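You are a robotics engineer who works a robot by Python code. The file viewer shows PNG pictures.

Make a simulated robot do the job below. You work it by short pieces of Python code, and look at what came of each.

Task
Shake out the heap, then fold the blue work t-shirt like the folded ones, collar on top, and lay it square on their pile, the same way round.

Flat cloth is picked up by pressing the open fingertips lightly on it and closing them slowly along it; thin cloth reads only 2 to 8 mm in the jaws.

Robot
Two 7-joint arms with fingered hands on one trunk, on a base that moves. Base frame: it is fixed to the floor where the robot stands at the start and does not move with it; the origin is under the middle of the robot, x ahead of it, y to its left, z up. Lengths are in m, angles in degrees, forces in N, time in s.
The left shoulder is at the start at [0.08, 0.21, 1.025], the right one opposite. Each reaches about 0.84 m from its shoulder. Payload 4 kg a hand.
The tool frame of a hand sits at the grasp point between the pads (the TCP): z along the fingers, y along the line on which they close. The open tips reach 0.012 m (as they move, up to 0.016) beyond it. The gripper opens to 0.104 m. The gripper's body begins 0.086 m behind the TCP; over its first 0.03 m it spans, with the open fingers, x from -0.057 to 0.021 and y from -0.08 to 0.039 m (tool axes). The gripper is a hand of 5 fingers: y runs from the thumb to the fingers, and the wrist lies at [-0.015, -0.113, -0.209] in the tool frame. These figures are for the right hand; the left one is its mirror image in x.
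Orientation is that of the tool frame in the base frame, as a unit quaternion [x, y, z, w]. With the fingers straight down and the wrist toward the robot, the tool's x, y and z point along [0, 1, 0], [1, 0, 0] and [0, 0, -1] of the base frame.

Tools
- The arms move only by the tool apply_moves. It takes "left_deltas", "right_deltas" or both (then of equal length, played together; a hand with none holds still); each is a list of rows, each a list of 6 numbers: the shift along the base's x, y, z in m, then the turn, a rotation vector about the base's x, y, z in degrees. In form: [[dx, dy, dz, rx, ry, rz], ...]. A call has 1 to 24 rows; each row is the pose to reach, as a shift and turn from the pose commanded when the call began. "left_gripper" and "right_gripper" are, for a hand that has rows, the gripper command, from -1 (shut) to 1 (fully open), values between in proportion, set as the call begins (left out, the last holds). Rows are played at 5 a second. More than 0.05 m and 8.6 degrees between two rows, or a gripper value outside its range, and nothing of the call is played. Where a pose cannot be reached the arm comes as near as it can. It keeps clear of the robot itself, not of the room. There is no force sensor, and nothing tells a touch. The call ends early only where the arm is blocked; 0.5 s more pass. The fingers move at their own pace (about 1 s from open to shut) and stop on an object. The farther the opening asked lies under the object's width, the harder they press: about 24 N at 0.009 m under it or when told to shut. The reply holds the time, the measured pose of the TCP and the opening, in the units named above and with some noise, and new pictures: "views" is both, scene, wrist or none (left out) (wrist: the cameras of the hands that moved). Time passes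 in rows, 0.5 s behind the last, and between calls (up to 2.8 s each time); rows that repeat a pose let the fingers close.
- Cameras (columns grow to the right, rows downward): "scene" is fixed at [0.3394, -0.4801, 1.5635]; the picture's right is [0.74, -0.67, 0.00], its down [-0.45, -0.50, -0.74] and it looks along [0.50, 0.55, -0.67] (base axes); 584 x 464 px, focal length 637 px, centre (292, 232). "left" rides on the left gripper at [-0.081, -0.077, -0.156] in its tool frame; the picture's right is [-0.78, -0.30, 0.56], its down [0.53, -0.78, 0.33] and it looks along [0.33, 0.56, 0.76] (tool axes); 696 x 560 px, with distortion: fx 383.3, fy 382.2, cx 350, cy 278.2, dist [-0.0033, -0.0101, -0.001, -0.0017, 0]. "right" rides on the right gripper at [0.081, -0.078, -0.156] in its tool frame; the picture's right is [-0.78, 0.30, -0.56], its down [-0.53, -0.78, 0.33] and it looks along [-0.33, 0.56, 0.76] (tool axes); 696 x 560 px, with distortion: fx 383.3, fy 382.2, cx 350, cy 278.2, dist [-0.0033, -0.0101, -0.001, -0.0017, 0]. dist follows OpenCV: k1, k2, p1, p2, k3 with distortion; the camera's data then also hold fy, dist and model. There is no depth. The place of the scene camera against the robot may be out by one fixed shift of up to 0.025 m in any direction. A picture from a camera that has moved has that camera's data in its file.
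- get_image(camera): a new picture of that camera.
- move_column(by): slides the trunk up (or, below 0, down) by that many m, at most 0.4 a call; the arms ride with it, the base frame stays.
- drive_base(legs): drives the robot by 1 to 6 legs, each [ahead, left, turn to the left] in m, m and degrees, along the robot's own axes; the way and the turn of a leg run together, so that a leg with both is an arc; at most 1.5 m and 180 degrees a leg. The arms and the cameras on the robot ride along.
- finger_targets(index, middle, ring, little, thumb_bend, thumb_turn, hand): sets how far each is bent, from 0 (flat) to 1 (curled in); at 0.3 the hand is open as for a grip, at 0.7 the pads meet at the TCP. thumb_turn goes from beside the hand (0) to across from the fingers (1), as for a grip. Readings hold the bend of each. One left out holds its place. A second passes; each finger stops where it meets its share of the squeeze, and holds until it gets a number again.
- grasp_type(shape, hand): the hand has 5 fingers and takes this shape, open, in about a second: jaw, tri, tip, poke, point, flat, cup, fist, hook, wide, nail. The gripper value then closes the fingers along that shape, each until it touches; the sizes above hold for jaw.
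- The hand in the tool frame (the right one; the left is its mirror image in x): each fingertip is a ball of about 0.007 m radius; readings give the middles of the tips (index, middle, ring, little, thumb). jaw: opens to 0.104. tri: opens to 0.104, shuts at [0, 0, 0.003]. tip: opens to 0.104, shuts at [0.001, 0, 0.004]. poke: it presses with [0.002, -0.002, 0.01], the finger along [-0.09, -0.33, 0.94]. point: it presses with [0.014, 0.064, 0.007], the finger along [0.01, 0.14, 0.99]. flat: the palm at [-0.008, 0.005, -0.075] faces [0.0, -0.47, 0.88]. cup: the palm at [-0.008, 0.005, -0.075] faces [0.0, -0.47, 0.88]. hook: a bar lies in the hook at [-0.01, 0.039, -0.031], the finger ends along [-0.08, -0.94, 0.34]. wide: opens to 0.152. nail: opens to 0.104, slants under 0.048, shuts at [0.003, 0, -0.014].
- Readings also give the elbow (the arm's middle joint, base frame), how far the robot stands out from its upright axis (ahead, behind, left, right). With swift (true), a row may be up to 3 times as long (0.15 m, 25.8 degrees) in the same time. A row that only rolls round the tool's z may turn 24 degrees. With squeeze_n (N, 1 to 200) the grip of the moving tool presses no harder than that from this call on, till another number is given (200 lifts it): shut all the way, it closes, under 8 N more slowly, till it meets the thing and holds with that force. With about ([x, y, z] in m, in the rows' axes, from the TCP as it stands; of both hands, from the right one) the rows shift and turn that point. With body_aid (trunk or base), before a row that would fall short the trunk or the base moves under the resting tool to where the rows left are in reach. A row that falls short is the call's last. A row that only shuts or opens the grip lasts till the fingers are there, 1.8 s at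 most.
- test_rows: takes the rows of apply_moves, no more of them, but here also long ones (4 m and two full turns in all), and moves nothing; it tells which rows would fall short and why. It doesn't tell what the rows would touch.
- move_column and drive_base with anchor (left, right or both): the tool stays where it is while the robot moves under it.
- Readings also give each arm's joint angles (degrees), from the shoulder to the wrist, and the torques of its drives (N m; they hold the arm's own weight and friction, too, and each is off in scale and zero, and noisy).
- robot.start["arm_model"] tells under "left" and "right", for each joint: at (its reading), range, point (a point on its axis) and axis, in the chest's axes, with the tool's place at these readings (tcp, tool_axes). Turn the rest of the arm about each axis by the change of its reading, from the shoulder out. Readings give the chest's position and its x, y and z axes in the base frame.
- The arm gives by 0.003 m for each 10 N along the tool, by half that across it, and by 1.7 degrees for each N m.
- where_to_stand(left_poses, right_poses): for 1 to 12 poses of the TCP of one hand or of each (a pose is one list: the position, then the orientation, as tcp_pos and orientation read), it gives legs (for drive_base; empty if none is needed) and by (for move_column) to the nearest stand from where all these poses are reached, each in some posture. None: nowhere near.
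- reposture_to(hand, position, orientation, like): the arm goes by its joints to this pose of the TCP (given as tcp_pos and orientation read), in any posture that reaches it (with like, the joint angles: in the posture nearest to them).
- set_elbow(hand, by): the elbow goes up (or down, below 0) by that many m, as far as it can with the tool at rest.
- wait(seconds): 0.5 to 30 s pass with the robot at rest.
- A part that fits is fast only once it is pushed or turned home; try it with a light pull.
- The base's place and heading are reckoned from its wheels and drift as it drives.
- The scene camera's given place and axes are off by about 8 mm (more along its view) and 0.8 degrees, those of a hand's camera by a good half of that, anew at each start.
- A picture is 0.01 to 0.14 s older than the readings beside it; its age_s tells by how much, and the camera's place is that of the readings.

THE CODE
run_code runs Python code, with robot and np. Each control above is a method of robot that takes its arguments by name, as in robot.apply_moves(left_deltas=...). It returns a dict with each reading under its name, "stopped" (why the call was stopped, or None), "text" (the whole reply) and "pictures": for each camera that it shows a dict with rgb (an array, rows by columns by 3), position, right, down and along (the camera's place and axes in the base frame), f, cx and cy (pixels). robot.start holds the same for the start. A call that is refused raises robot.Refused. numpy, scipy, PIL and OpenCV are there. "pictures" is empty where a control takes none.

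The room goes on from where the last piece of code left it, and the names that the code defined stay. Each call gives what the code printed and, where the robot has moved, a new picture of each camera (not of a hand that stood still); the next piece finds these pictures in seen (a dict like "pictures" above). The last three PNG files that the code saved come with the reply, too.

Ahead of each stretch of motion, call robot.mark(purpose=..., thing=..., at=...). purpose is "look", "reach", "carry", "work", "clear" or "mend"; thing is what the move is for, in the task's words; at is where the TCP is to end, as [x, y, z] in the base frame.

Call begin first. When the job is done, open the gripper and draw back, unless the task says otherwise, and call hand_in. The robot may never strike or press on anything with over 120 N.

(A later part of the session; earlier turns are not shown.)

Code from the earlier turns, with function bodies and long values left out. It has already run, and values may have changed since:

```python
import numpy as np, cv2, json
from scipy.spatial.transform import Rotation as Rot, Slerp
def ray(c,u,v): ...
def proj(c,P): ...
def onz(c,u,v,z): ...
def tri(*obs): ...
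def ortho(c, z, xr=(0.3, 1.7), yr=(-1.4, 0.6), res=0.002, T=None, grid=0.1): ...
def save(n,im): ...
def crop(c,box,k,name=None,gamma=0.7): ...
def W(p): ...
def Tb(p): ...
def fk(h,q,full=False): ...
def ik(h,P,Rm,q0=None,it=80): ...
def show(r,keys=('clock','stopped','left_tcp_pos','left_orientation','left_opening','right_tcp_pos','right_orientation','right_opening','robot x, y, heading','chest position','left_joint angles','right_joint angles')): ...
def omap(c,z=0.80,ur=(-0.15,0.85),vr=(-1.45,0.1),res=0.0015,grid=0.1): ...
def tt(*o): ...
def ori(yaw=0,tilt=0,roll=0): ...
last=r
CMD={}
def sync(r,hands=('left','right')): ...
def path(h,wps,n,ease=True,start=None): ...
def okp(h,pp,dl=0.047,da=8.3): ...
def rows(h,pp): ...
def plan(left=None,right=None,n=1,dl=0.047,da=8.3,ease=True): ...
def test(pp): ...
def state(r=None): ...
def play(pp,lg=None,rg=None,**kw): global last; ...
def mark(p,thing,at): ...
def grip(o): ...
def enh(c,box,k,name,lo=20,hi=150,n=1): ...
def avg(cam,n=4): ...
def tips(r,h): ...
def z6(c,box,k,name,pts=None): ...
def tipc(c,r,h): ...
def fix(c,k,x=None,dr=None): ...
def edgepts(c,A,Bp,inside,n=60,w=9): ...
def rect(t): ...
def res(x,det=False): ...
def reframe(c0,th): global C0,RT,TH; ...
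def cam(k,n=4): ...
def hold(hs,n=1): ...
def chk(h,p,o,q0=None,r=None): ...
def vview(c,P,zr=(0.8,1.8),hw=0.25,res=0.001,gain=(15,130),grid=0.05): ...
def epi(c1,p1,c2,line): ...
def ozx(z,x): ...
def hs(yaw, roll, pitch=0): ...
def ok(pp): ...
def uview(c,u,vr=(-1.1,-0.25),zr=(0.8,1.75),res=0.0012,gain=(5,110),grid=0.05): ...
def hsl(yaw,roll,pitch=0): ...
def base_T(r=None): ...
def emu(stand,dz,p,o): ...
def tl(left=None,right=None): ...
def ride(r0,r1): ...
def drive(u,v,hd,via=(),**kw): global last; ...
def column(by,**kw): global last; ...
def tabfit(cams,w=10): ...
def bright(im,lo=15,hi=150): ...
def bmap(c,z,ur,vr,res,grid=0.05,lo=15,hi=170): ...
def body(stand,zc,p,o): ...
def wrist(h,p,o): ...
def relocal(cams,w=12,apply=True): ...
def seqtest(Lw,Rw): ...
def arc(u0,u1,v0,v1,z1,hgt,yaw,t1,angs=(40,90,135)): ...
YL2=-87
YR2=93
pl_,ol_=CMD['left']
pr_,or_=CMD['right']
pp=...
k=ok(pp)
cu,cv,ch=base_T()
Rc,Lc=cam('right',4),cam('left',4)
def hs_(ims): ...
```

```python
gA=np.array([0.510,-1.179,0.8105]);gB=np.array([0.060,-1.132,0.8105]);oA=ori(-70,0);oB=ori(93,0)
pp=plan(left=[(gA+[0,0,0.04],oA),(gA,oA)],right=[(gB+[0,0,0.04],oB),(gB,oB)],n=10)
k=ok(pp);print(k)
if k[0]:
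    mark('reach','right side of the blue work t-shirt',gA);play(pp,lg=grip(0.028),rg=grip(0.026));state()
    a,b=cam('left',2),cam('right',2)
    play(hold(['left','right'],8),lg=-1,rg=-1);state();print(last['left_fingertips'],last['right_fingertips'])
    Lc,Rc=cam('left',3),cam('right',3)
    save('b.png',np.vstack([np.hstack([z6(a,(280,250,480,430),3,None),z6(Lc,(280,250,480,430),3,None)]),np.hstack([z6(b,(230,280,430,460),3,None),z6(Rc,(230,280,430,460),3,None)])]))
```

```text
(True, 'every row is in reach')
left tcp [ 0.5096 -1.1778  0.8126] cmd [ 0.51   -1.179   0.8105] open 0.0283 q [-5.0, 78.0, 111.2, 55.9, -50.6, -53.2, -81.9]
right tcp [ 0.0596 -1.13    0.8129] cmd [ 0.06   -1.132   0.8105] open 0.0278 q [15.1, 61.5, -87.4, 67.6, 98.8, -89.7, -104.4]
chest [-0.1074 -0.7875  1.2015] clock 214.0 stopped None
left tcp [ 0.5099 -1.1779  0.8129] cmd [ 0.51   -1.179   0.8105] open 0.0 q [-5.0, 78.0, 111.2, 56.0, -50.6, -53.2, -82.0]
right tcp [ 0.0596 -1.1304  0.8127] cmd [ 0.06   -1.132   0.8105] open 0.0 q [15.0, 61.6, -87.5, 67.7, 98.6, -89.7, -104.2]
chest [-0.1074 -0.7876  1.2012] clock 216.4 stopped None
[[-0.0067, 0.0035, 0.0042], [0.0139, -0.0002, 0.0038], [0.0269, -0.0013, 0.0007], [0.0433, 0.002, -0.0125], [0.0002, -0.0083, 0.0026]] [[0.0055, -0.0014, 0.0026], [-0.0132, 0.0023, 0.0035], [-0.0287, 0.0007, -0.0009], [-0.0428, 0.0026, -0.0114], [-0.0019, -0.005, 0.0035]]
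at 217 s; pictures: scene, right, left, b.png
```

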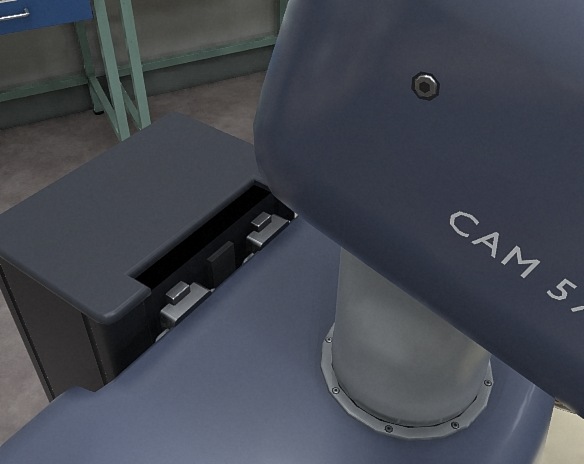

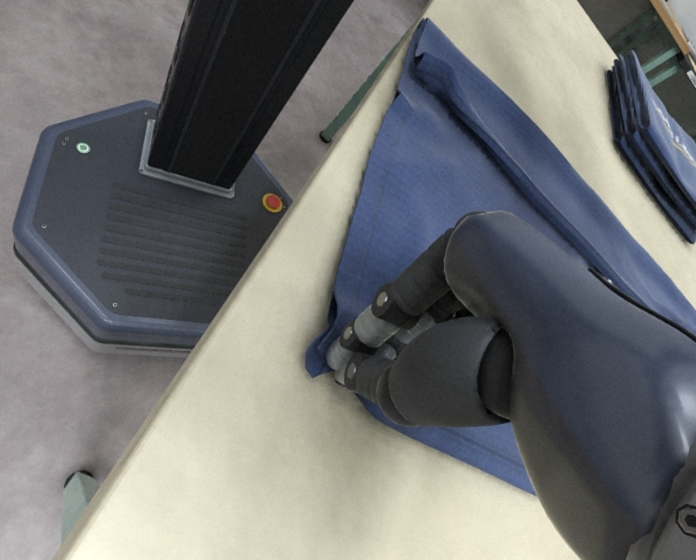

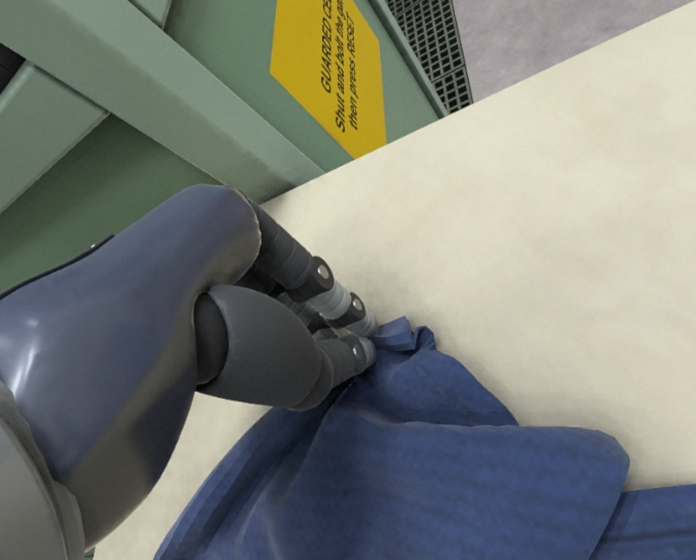

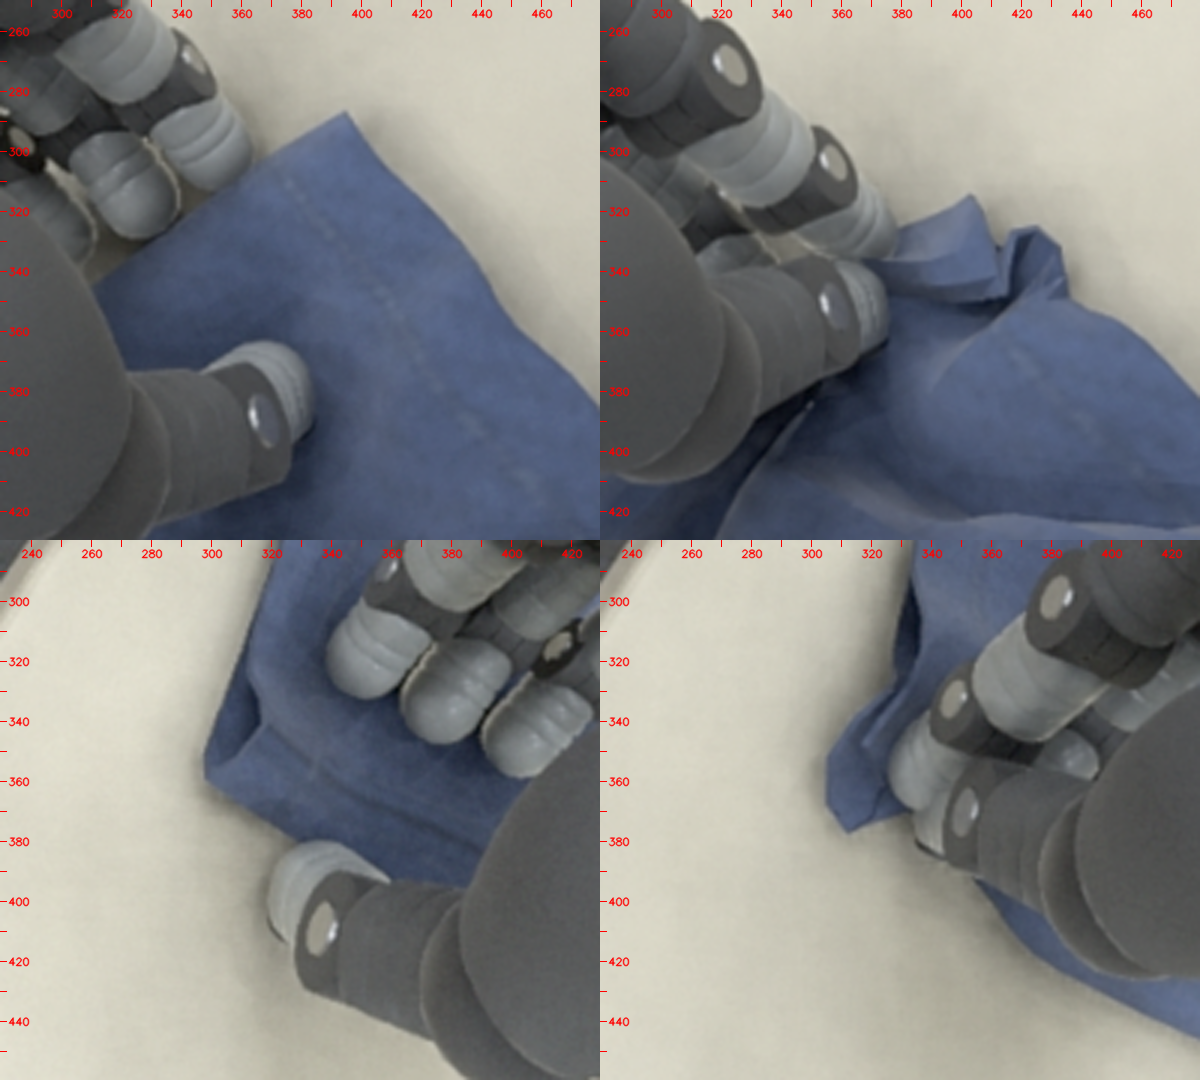

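```python
pp=plan(left=[([0.514,-1.185,0.85],oA)],right=[([0.060,-1.128,0.838],oB)],n=4)
mark('work','fold the right side of the blue work t-shirt',[0.514,-1.185,0.85]);play(pp);state();print(last['right_fingertips'])
Rc=cam('right',3);z6(Rc,(220,260,440,480),4,'b.png');save('a.png',bmap(Rc,0.803,(-0.0,0.2),(-1.2,-1.0),0.0003,0.02))
```

```text
left tcp [ 0.5137 -1.1844  0.8506] cmd [ 0.514 -1.185  0.85 ] open 0.0 q [-5.8, 82.8, 110.1, 58.2, -54.9, -55.9, -79.5]
right tcp [ 0.06   -1.1263  0.8387] cmd [ 0.06  -1.128  0.838] open 0.0 q [15.7, 63.5, -85.9, 71.5, 99.7, -91.6, -100.4]
chest [-0.1063 -0.7886  1.2006] clock 217.8 stopped None
[[0.0055, -0.0014, 0.0026], [-0.0138, 0.0041, 0.0048], [-0.0287, 0.0007, -0.0009], [-0.0428, 0.0026, -0.0114], [-0.0031, -0.0043, 0.0034]]
at 218 s; pictures: scene, right, left, b.png, a.png
```

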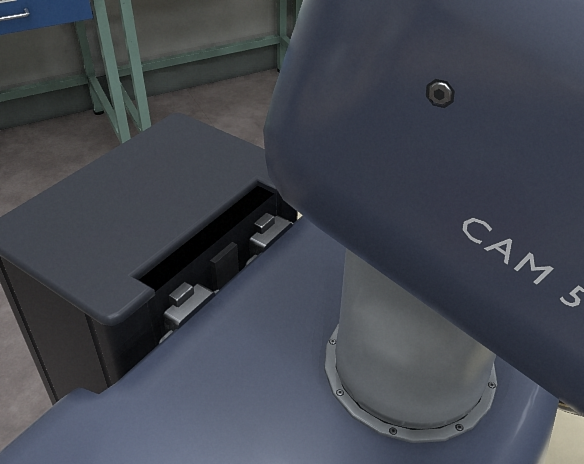

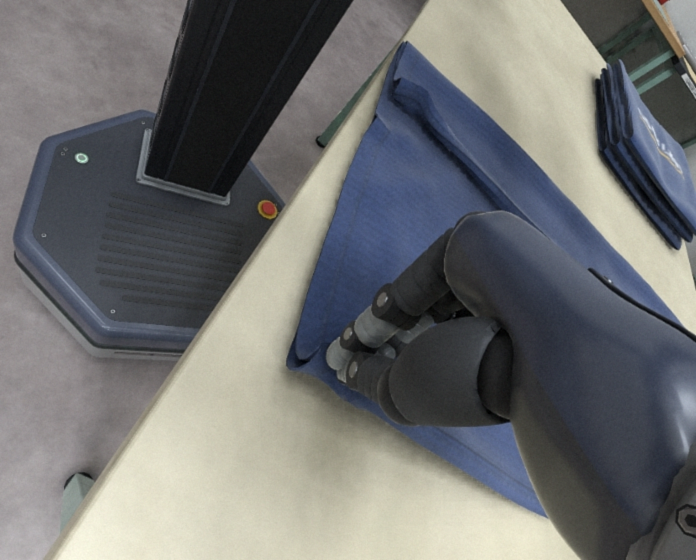

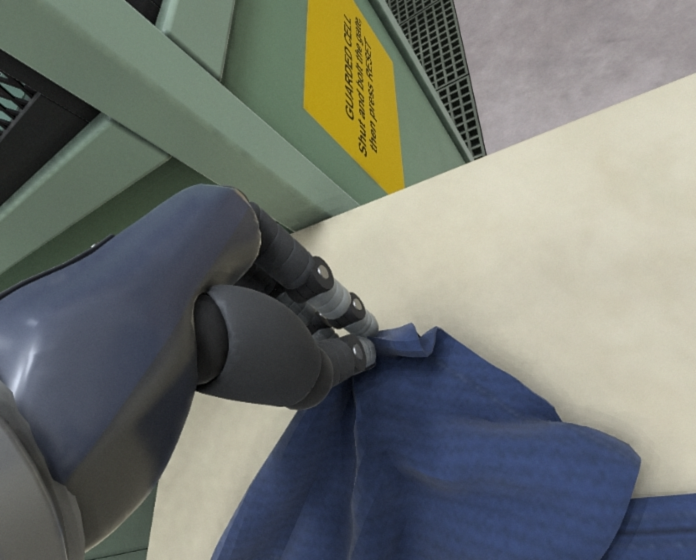

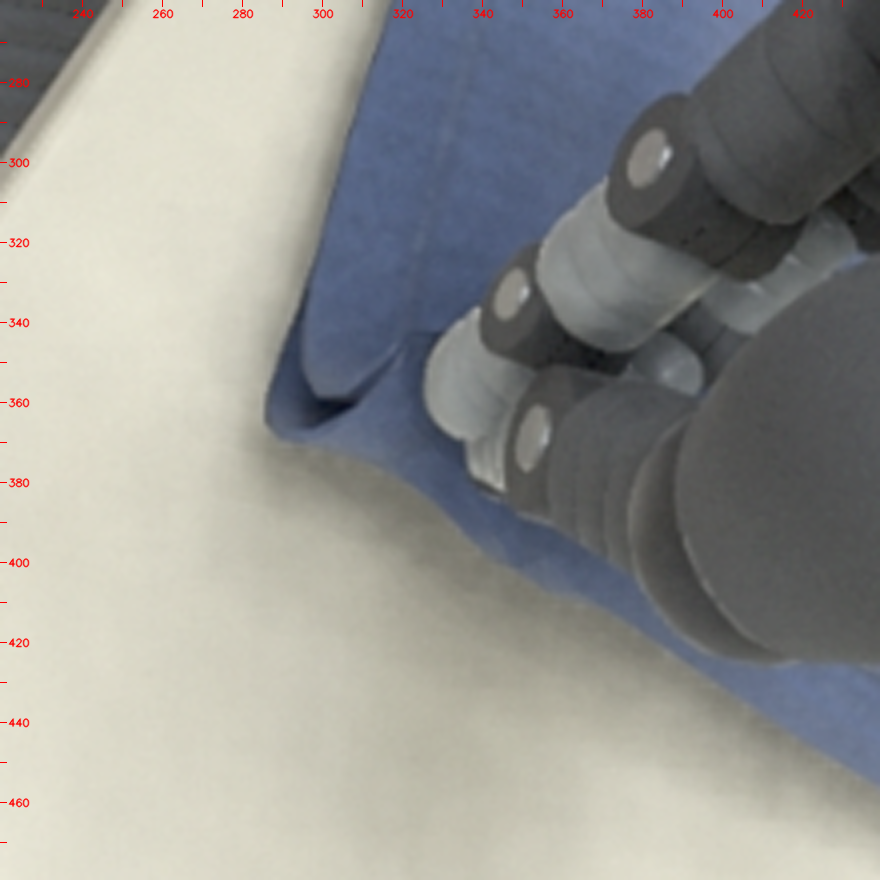

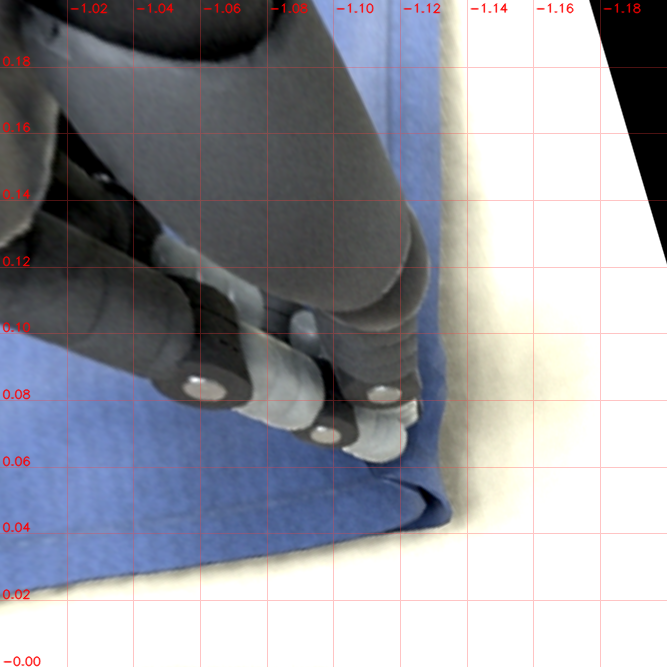

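```python
import inspect
print(state())
```

```text
left tcp [ 0.5137 -1.1844  0.8506] cmd [ 0.514 -1.185  0.85 ] open 0.0 q [-5.8, 82.8, 110.1, 58.2, -54.9, -55.9, -79.5]
right tcp [ 0.06   -1.1263  0.8387] cmd [ 0.06  -1.128  0.838] open 0.0 q [15.7, 63.5, -85.9, 71.5, 99.7, -91.6, -100.4]
chest [-0.1063 -0.7886  1.2006] clock 217.8 stopped None
None
at 218 s; pictures: none, as the robot has not moved
```

```python
cs=cam('scene');cl=cam('left');cr=cam('right')
save('s.png',cv2.resize(cs['rgb'],None,fx=2,fy=2,interpolation=cv2.INTER_CUBIC))
enh(cr,(0,0,696,560),1.6,'r.png')
enh(cl,(0,0,696,560),1.6,'l.png')
print(last['right_fingertips'],last['left_fingertips'])
print([ (k,last[k]) for k in last if 'finger' in k])
```

```text
[[0.0055, -0.0014, 0.0026], [-0.0138, 0.0041, 0.0048], [-0.0287, 0.0007, -0.0009], [-0.0428, 0.0026, -0.0114], [-0.0031, -0.0043, 0.0034]] [[-0.0066, 0.004, 0.0037], [0.0136, 0.0017, 0.004], [0.0269, -0.0013, 0.0007], [0.0433, 0.002, -0.0125], [0.0002, -0.0083, 0.0026]]
[('left_fingertips', [[-0.0066, 0.004, 0.0037], [0.0136, 0.0017, 0.004], [0.0269, -0.0013, 0.0007], [0.0433, 0.002, -0.0125], [0.0002, -0.0083, 0.0026]]), ('right_fingertips', [[0.0055, -0.0014, 0.0026], [-0.0138, 0.0041, 0.0048], [-0.0287, 0.0007, -0.0009], [-0.0428, 0.0026, -0.0114], [-0.0031, -0.0043, 0.0034]])]
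at 218 s; pictures: s.png, r.png, l.png
```

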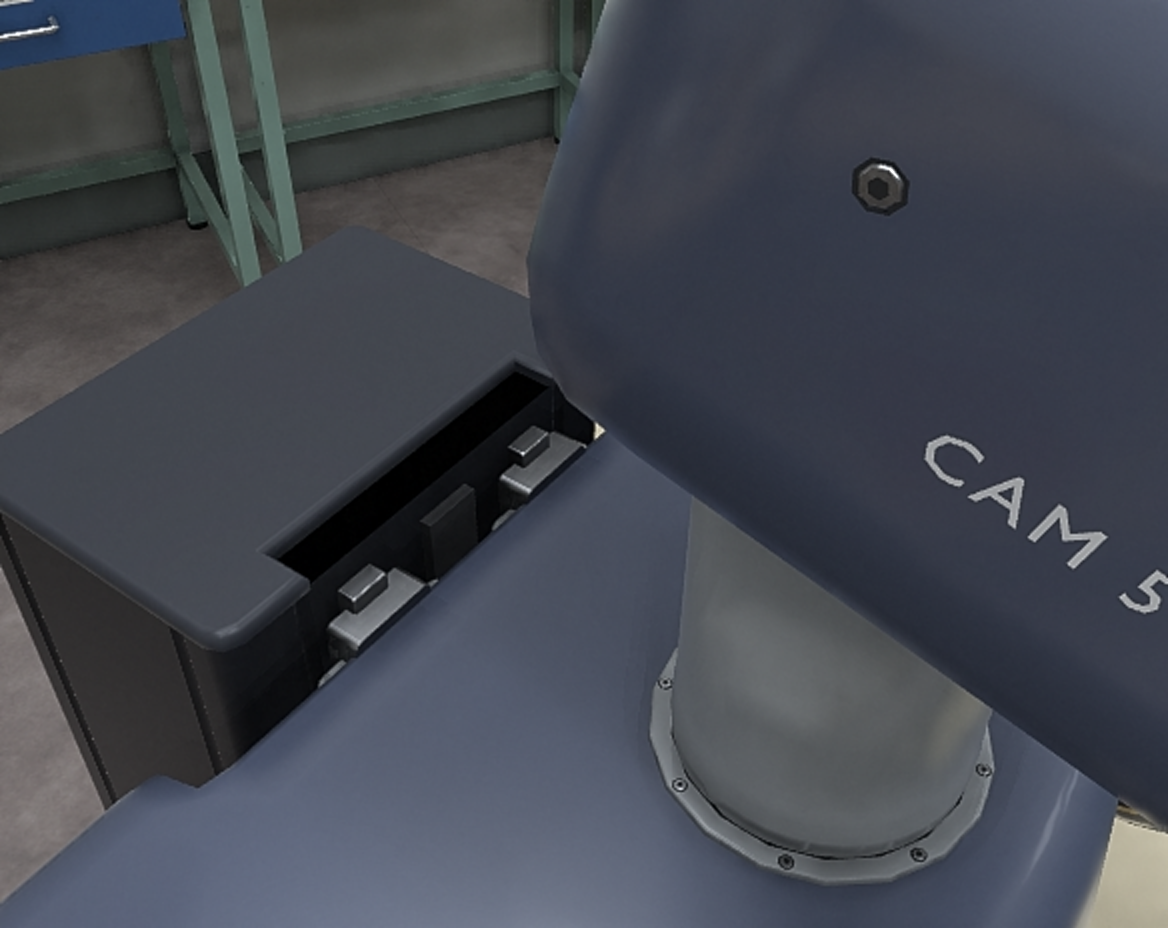

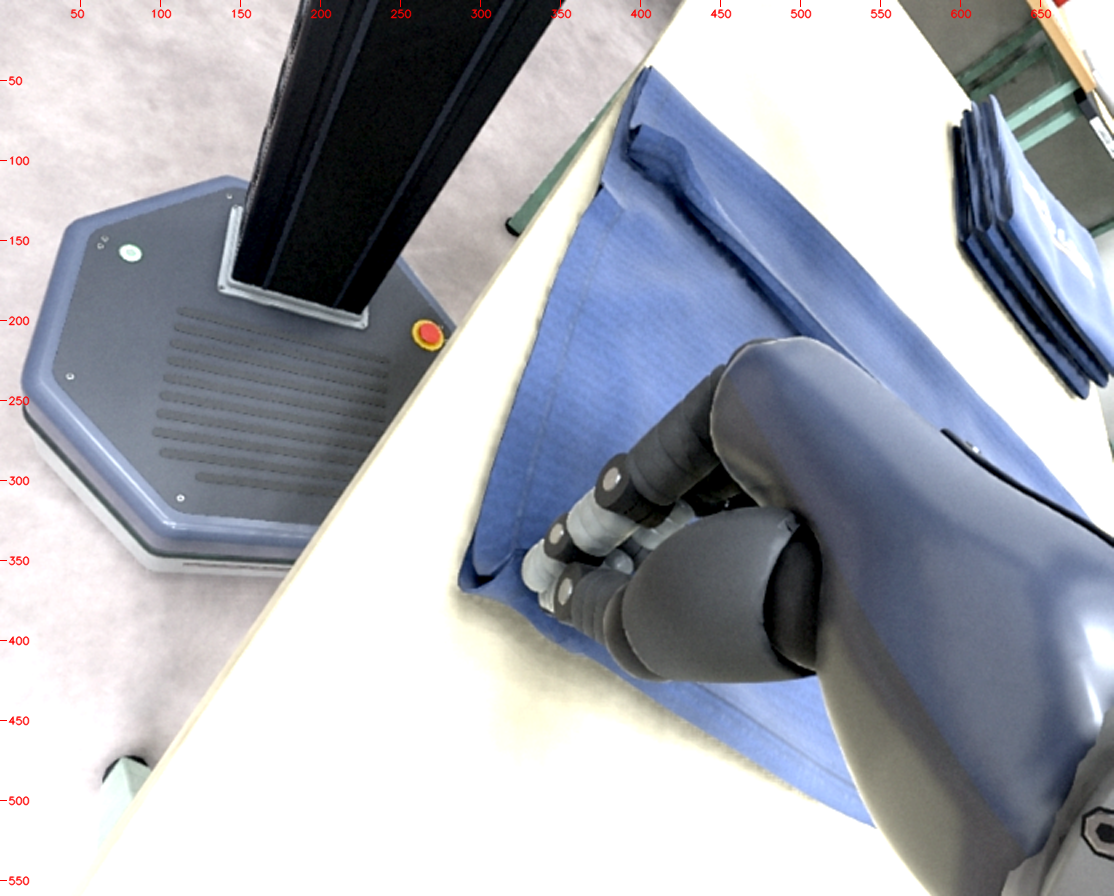

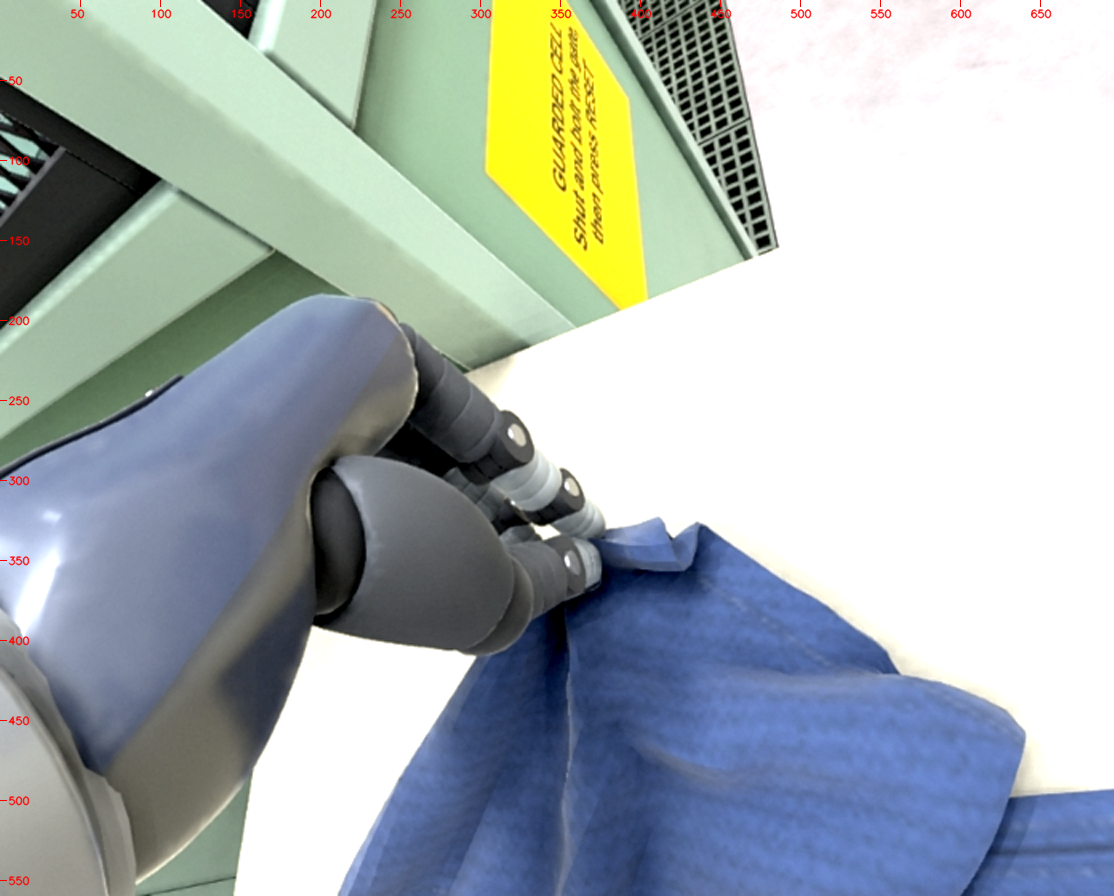

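```python
cr=cam('right',8)
z6(cr,(260,300,440,460),6,'r.png')
im=cr['rgb'].astype(float)
im=np.clip((im-120)/(255-120),0,1)*255
save('r2.png',cv2.resize(im.astype(np.uint8),None,fx=1.6,fy=1.6))
print(cr['rgb'][420:430,280:290].mean((0,1)))
```

```text
[185.39 181.88 163.  ]
at 218 s; pictures: r.png, r2.png
```

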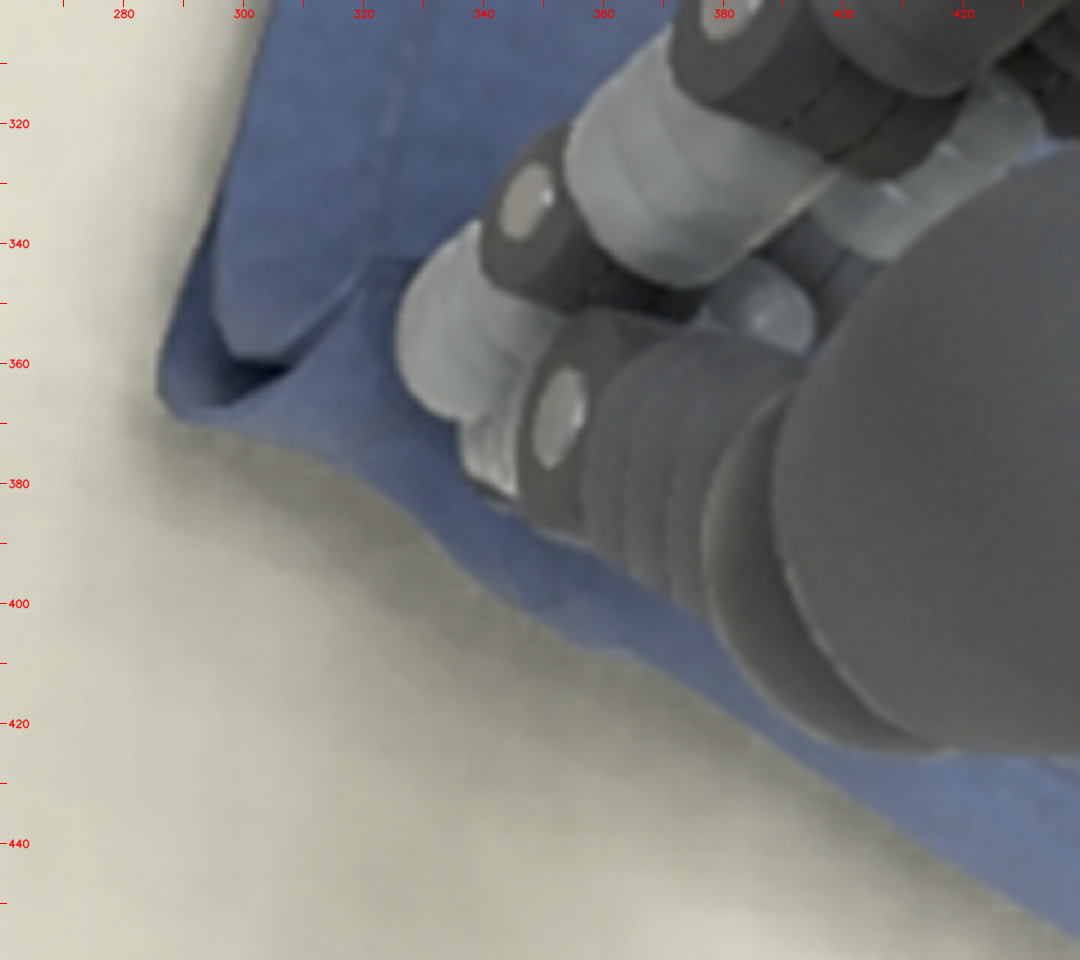

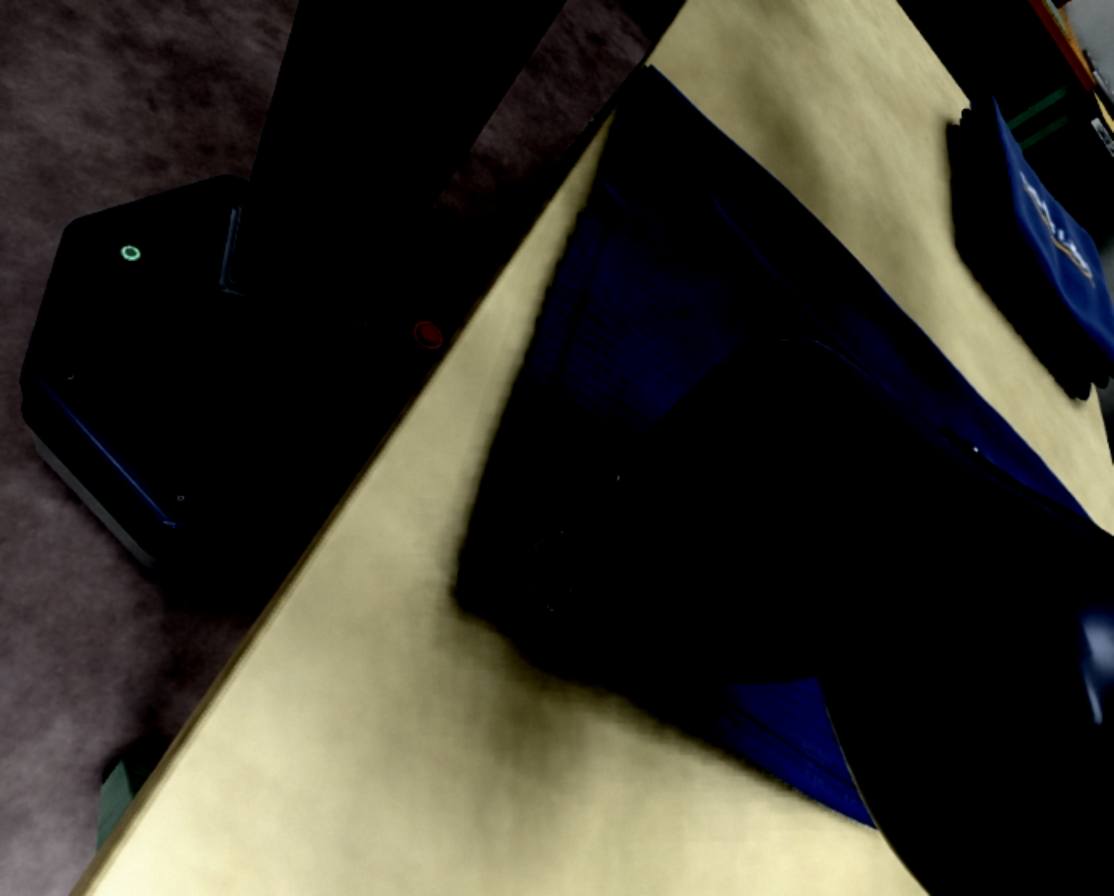

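```python
m=bmap(cr,0.802,(-0.02,0.22),(-1.22,-0.98),0.0003,0.02,lo=20,hi=220)
save('m.png',m)
for p in [(286,364),(292,369),(310,375),(325,385),(345,403),(362,409),(400,432),(440,457),(320,343),(300,358),(305,300)]:
    print(p,Tb(onz(cr,*p,0.802)).round(3),Tb(onz(cr,*p,0.81)).round(3))
print(Tb(cr['position']))
print(np.array([Tb(x) for x in tips(last,'right')]).round(4))
print(np.array([Tb(x) for x in tips(last,'left')]).round(4))
```

```text
(286, 364) [ 0.044 -1.134  0.802] [ 0.041 -1.137  0.81 ]
(292, 369) [ 0.048 -1.134  0.802] [ 0.045 -1.137  0.81 ]
(310, 375) [ 0.059 -1.132  0.802] [ 0.056 -1.135  0.81 ]
(325, 385) [ 0.07  -1.132  0.802] [ 0.066 -1.135  0.81 ]
(345, 403) [ 0.085 -1.135  0.802] [ 0.081 -1.138  0.81 ]
(362, 409) [ 0.097 -1.132  0.802] [ 0.092 -1.136  0.81 ]
(400, 432) [ 0.128 -1.132  0.802] [ 0.121 -1.135  0.81 ]
(440, 457) [ 0.163 -1.132  0.802] [ 0.155 -1.135  0.81 ]
(320, 343) [ 0.056 -1.113  0.802] [ 0.053 -1.117  0.81 ]
(300, 358) [ 0.049 -1.127  0.802] [ 0.047 -1.13   0.81 ]
(305, 300) [ 0.037 -1.095  0.802] [ 0.034 -1.1    0.81 ]
[-0.0194 -1.2046  0.9902]
[[ 0.0546 -1.128   0.8361]
 [ 0.0736 -1.1215  0.8339]
 [ 0.0886 -1.1241  0.8397]
 [ 0.1026 -1.1215  0.8502]
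 [ 0.0633 -1.1305  0.8353]]
[[ 0.5089 -1.1904  0.8469]
 [ 0.5271 -1.1813  0.8466]
 [ 0.5385 -1.1739  0.8498]
 [ 0.5551 -1.1714  0.863 ]
 [ 0.511  -1.1765  0.848 ]]
at 218 s; pictures: m.png
```

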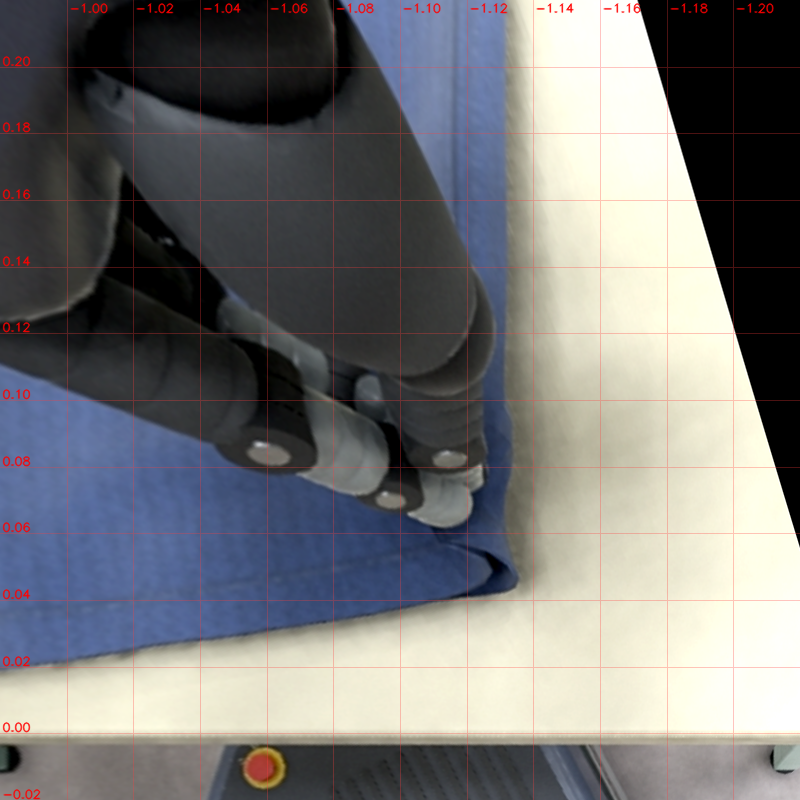

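```python
for yaw in (0,10,20):
    o=ori(yaw,0)
    pp=plan(right=[([0.069,-1.119,0.832],o)])
    print(yaw,len(pp['right']),tl(right=pp['right']))
    print(chk('right',[0.069,-1.119,0.8105],o))
    o2=Rot.from_euler('x',-25,degrees=True)*o
    print(o2.apply([0,0,1]).round(2),chk('right',[0.06,-0.99,0.826],o2))
print(robot.start['arm_model']['right'])
```

```text
0 14 every row is in reach
(array([ 49.,  34., -96., 105.,  40., -63.,  -9.]), np.float64(0.0), np.float64(0.0), 'elbow', array([-0.34, -1.1 ,  0.95]))
[ 0.   -0.42 -0.91] (array([  24.,   31., -119.,  118.,  -14.,  -85.,   31.]), np.float64(0.0), np.float64(0.0), 'elbow', array([-0.26, -1.12,  0.95]))
10 12 every row is in reach
(array([ 46.,  37., -93., 102.,  50., -63., -21.]), np.float64(0.0), np.float64(0.0), 'elbow', array([-0.33, -1.12,  0.96]))
[ 0.   -0.42 -0.91] (array([  26.,   32., -117.,  119.,   -5.,  -81.,   20.]), np.float64(0.0), np.float64(0.0), 'elbow', array([-0.27, -1.12,  0.95]))
20 11 every row is in reach
(array([ 43.,  41., -91.,  99.,  60., -64., -33.]), np.float64(0.0), np.float64(0.0), 'elbow', array([-0.33, -1.14,  0.97]))
[ 0.   -0.42 -0.91] (array([  26.,   33., -113.,  119.,    4.,  -79.,    7.]), np.float64(0.0), np.float64(0.0), 'elbow', array([-0.27, -1.13,  0.96]))
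{'at': [44.13, 98.3, -35.11, 85.46, 67.31, -115.41, 29.22], 'range': [[-107.0, 107.0], [-66.0, 124.0], [-147.0, 147.0], [2.0, 147.0], [-164.0, 164.0], [-115.0, 115.0], [-172.0, 172.0]], 'point': [[0.0769, -0.2088, 0.0706], [0.0771, -0.2088, 0.0006], [0.1409, -0.2708, 0.0138], [0.2837, -0.4254, 0.0285], [0.3054, -0.3687, 0.1055], [0.3806, -0.2789, 0.2725], [0.423, -0.279, 0.2168]], 'axis': [[0.0029, -0.0011, -1.0], [-0.6963, -0.7177, -0.0012], [0.7098, -0.6889, 0.1472], [-0.6309, -0.5287, 0.5679], [0.3686, 0.4399, 0.8189], [0.3865, -0.8737, 0.2954], [0.6055, -0.0012, -0.7959]], 'slides': [False, False, False, False, False, False, False], 'tcp': [0.4951, -0.2641, 0.0638], 'tool_axes': [[0.0023, 1.0, 0.0002], [1.0, -0.0023, 0.0046], [0.0046, 0.0002, -1.0]]}
at 218 s; pictures: scene
```

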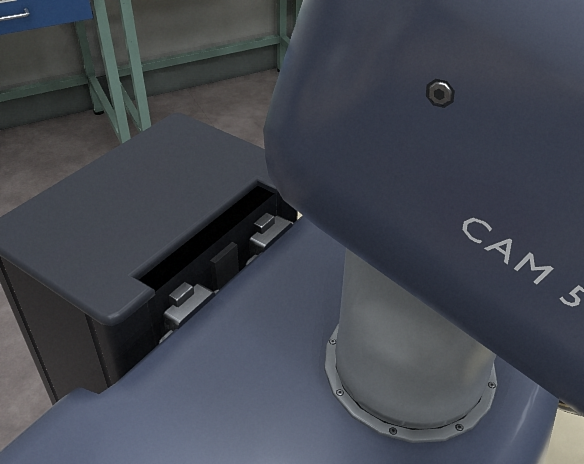

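```python
oB=ori(8,0)
mark('mend','hem corner of the blue work t-shirt',[0.070,-1.117,0.8105])
pp=plan(right=[([0.070,-1.117,0.826],oB)])
play(pp,rg=grip(0.028));state()
cr=cam('right',6)
print(np.array([Tb(x) for x in tips(last,'right')]).round(4))
m=bmap(cr,0.802,(-0.02,0.22),(-1.22,-0.98),0.0003,0.02,lo=20,hi=220)
save('m.png',m);enh(cr,(0,0,696,560),1.6,'r.png',hi=220)
```

```text
left tcp [ 0.5137 -1.1839  0.85  ] cmd [ 0.514 -1.185  0.85 ] open 0.0 q [-5.6, 82.4, 110.2, 57.8, -54.7, -55.6, -79.5]
right tcp [ 0.0696 -1.1156  0.8265] cmd [ 0.07  -1.117  0.826] open 0.0291 q [44.5, 46.2, -98.1, 105.4, 51.4, -58.3, -9.6]
chest [-0.1069 -0.7882  1.2027] clock 221.0 stopped None
[[ 0.0887 -1.107   0.8222]
 [ 0.0934 -1.1227  0.823 ]
 [ 0.0939 -1.1398  0.8261]
 [ 0.098  -1.1545  0.8396]
 [ 0.0482 -1.1185  0.8239]]
at 221 s; pictures: scene, right, m.png, r.png
```

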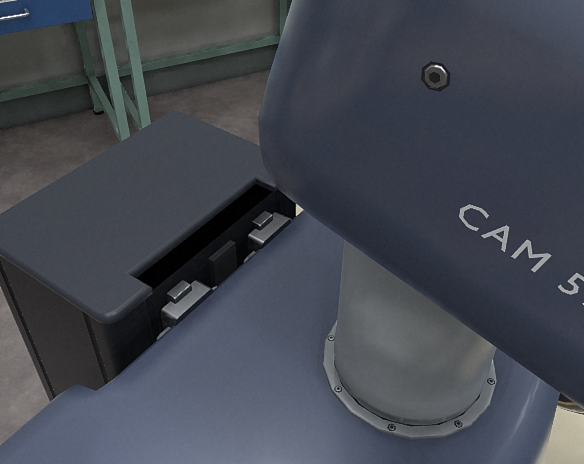

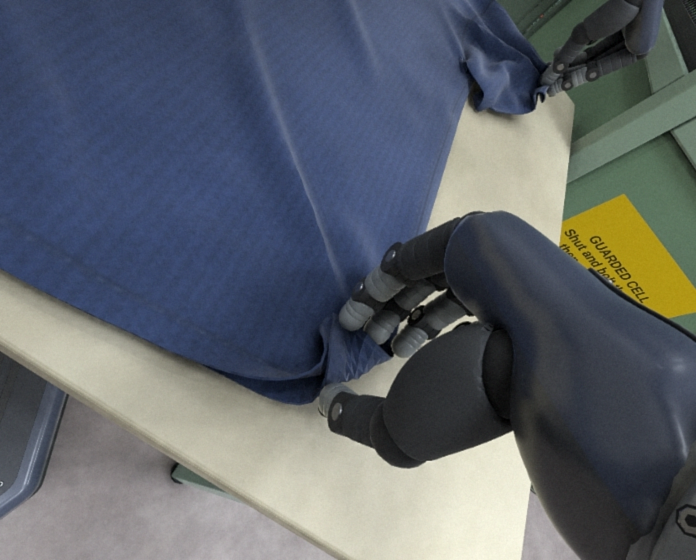

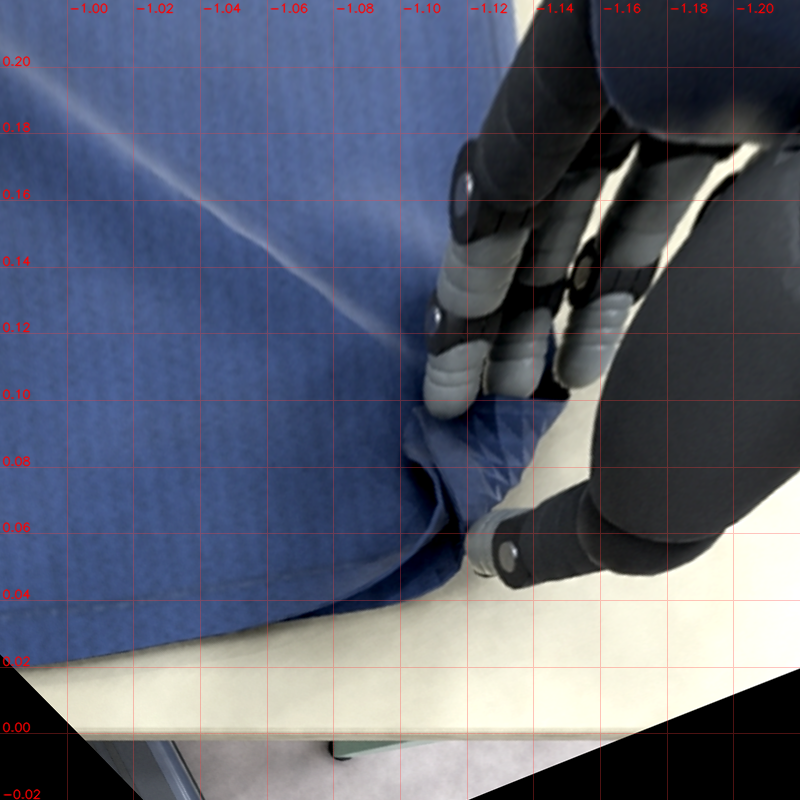

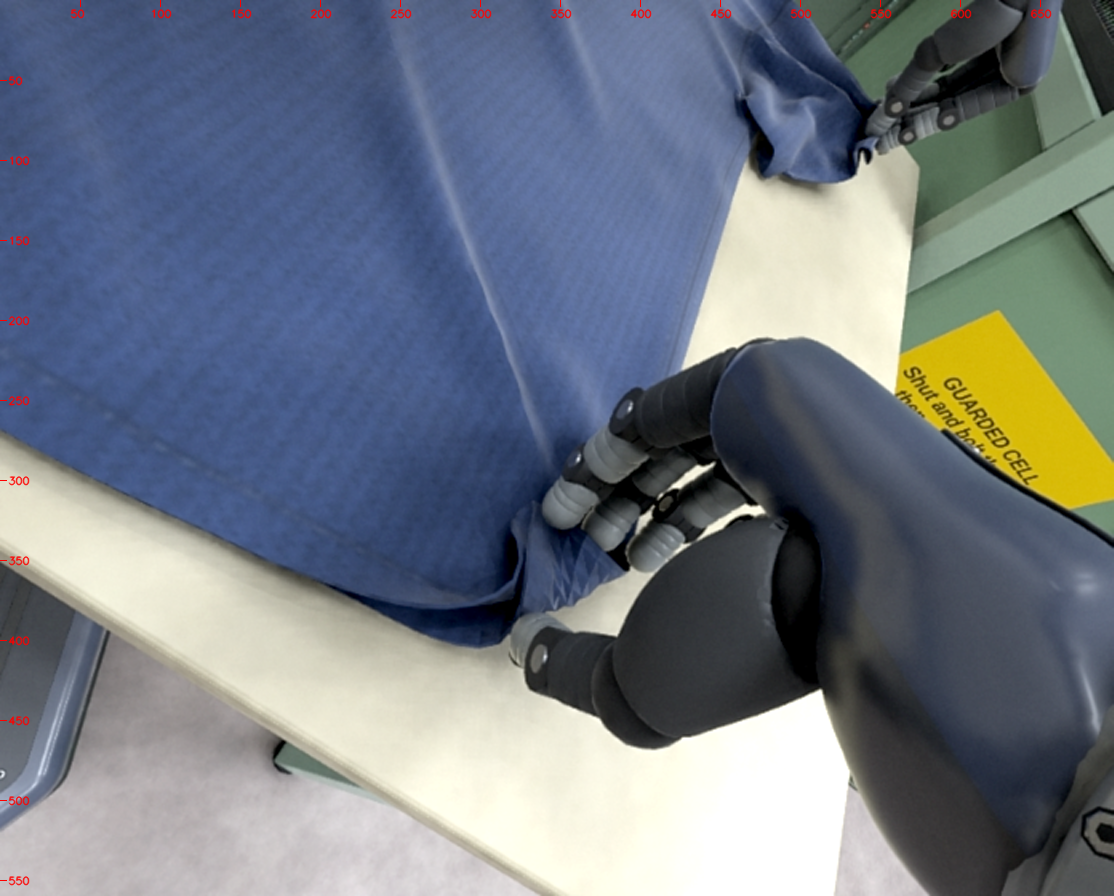

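```python
cr=cam('right',8)
z6(cr,(260,270,440,430),6,'r.png')
cl=cam('left',6);enh(cl,(0,0,696,560),1.6,'l.png',hi=220)
print(Tb(cr['position']))
```

```text
[-0.0146 -1.0432  0.978 ]
at 221 s; pictures: r.png, l.png
```

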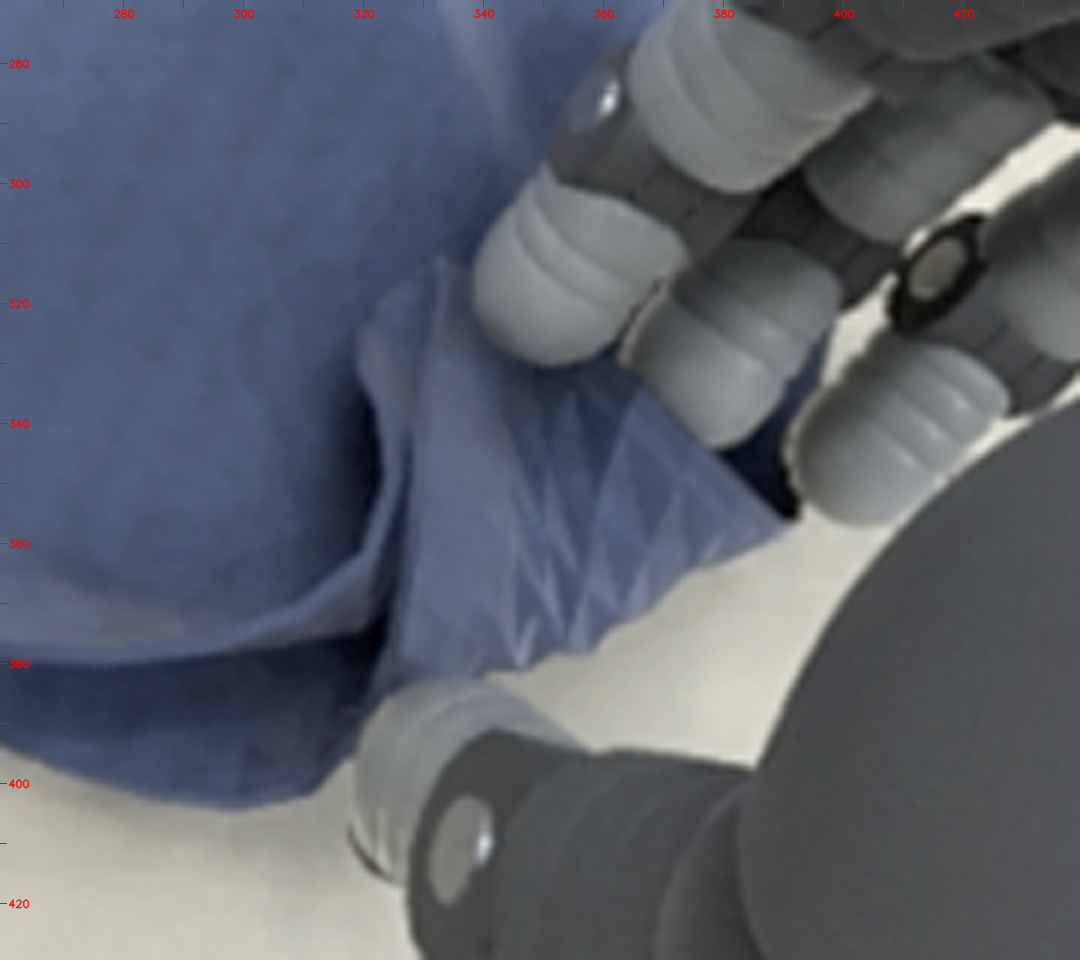

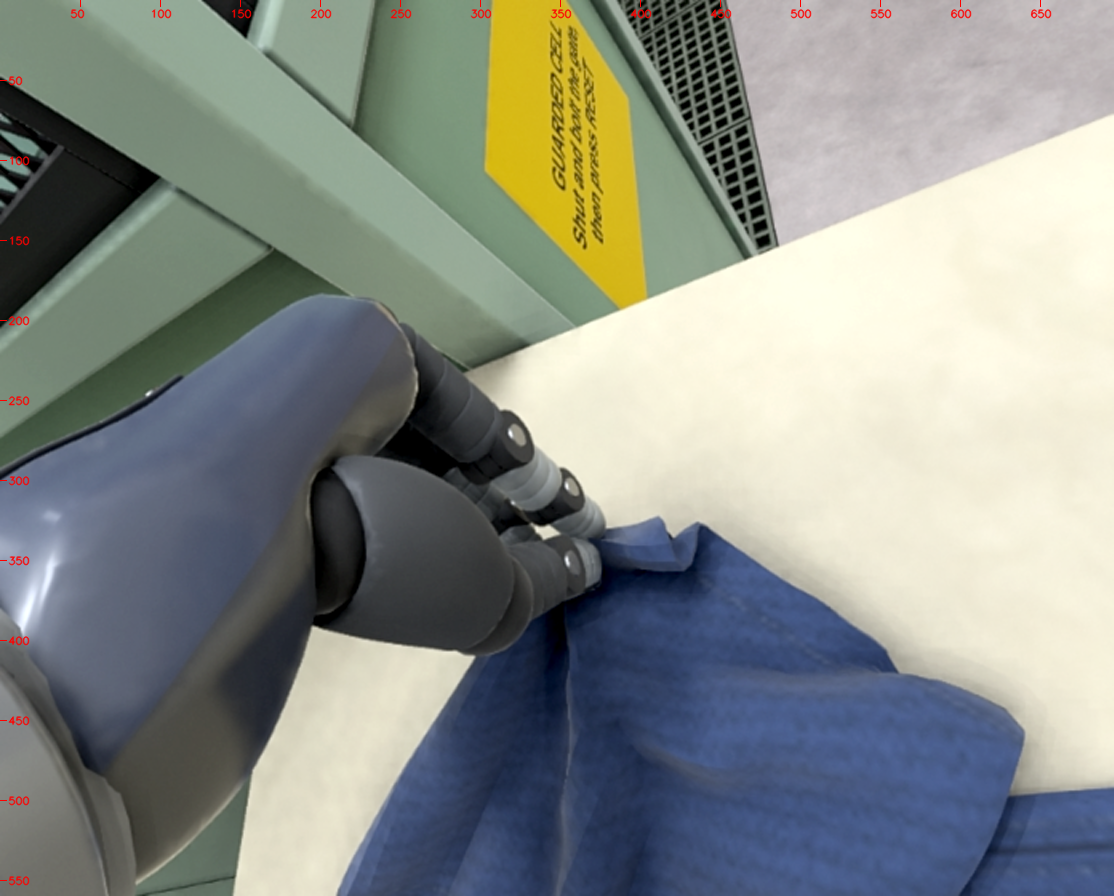

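```python
mark('reach','hem corner of the blue work t-shirt',[0.069,-1.113,0.811])
pp=plan(right=[([0.069,-1.113,0.811],oB)],n=3);play(pp)
play(hold(['right'],8),rg=-1)
print(last['right_fingertips'],last['right_opening'])
mark('work','right side of the blue work t-shirt',[0.066,-1.105,0.845])
pp=plan(right=[([0.066,-1.105,0.845],oB)],n=4);play(pp);state()
print(last['right_fingertips'],last['right_opening'])
cr=cam('right',6);z6(cr,(260,270,440,430),5,'r2.png');enh(cr,(0,0,696,560),1.6,'r.png',hi=220)
```

```text
[[0.0066, 0.005, 0.0053], [-0.0111, 0.0044, 0.0044], [-0.0277, -0.0002, -0.0008], [-0.0419, 0.0017, -0.0114], [-0.0006, -0.008, 0.0038]] 0.0
left tcp [ 0.5138 -1.1842  0.8502] cmd [ 0.514 -1.185  0.85 ] open 0.0 q [-5.7, 82.5, 110.2, 57.8, -54.7, -55.6, -79.5]
right tcp [ 0.0653 -1.1043  0.8453] cmd [ 0.066 -1.105  0.845] open 0.0 q [44.5, 46.5, -97.0, 109.6, 50.6, -61.7, -6.7]
chest [-0.1068 -0.7883  1.2027] clock 225.2 stopped None
[[0.0091, 0.0059, 0.0048], [-0.0124, 0.0028, 0.0041], [-0.0277, -0.0002, -0.0008], [-0.0419, 0.0017, -0.0114], [0.0012, -0.0044, 0.0033]] 0.0
at 225 s; pictures: scene, right, r2.png, r.png
```

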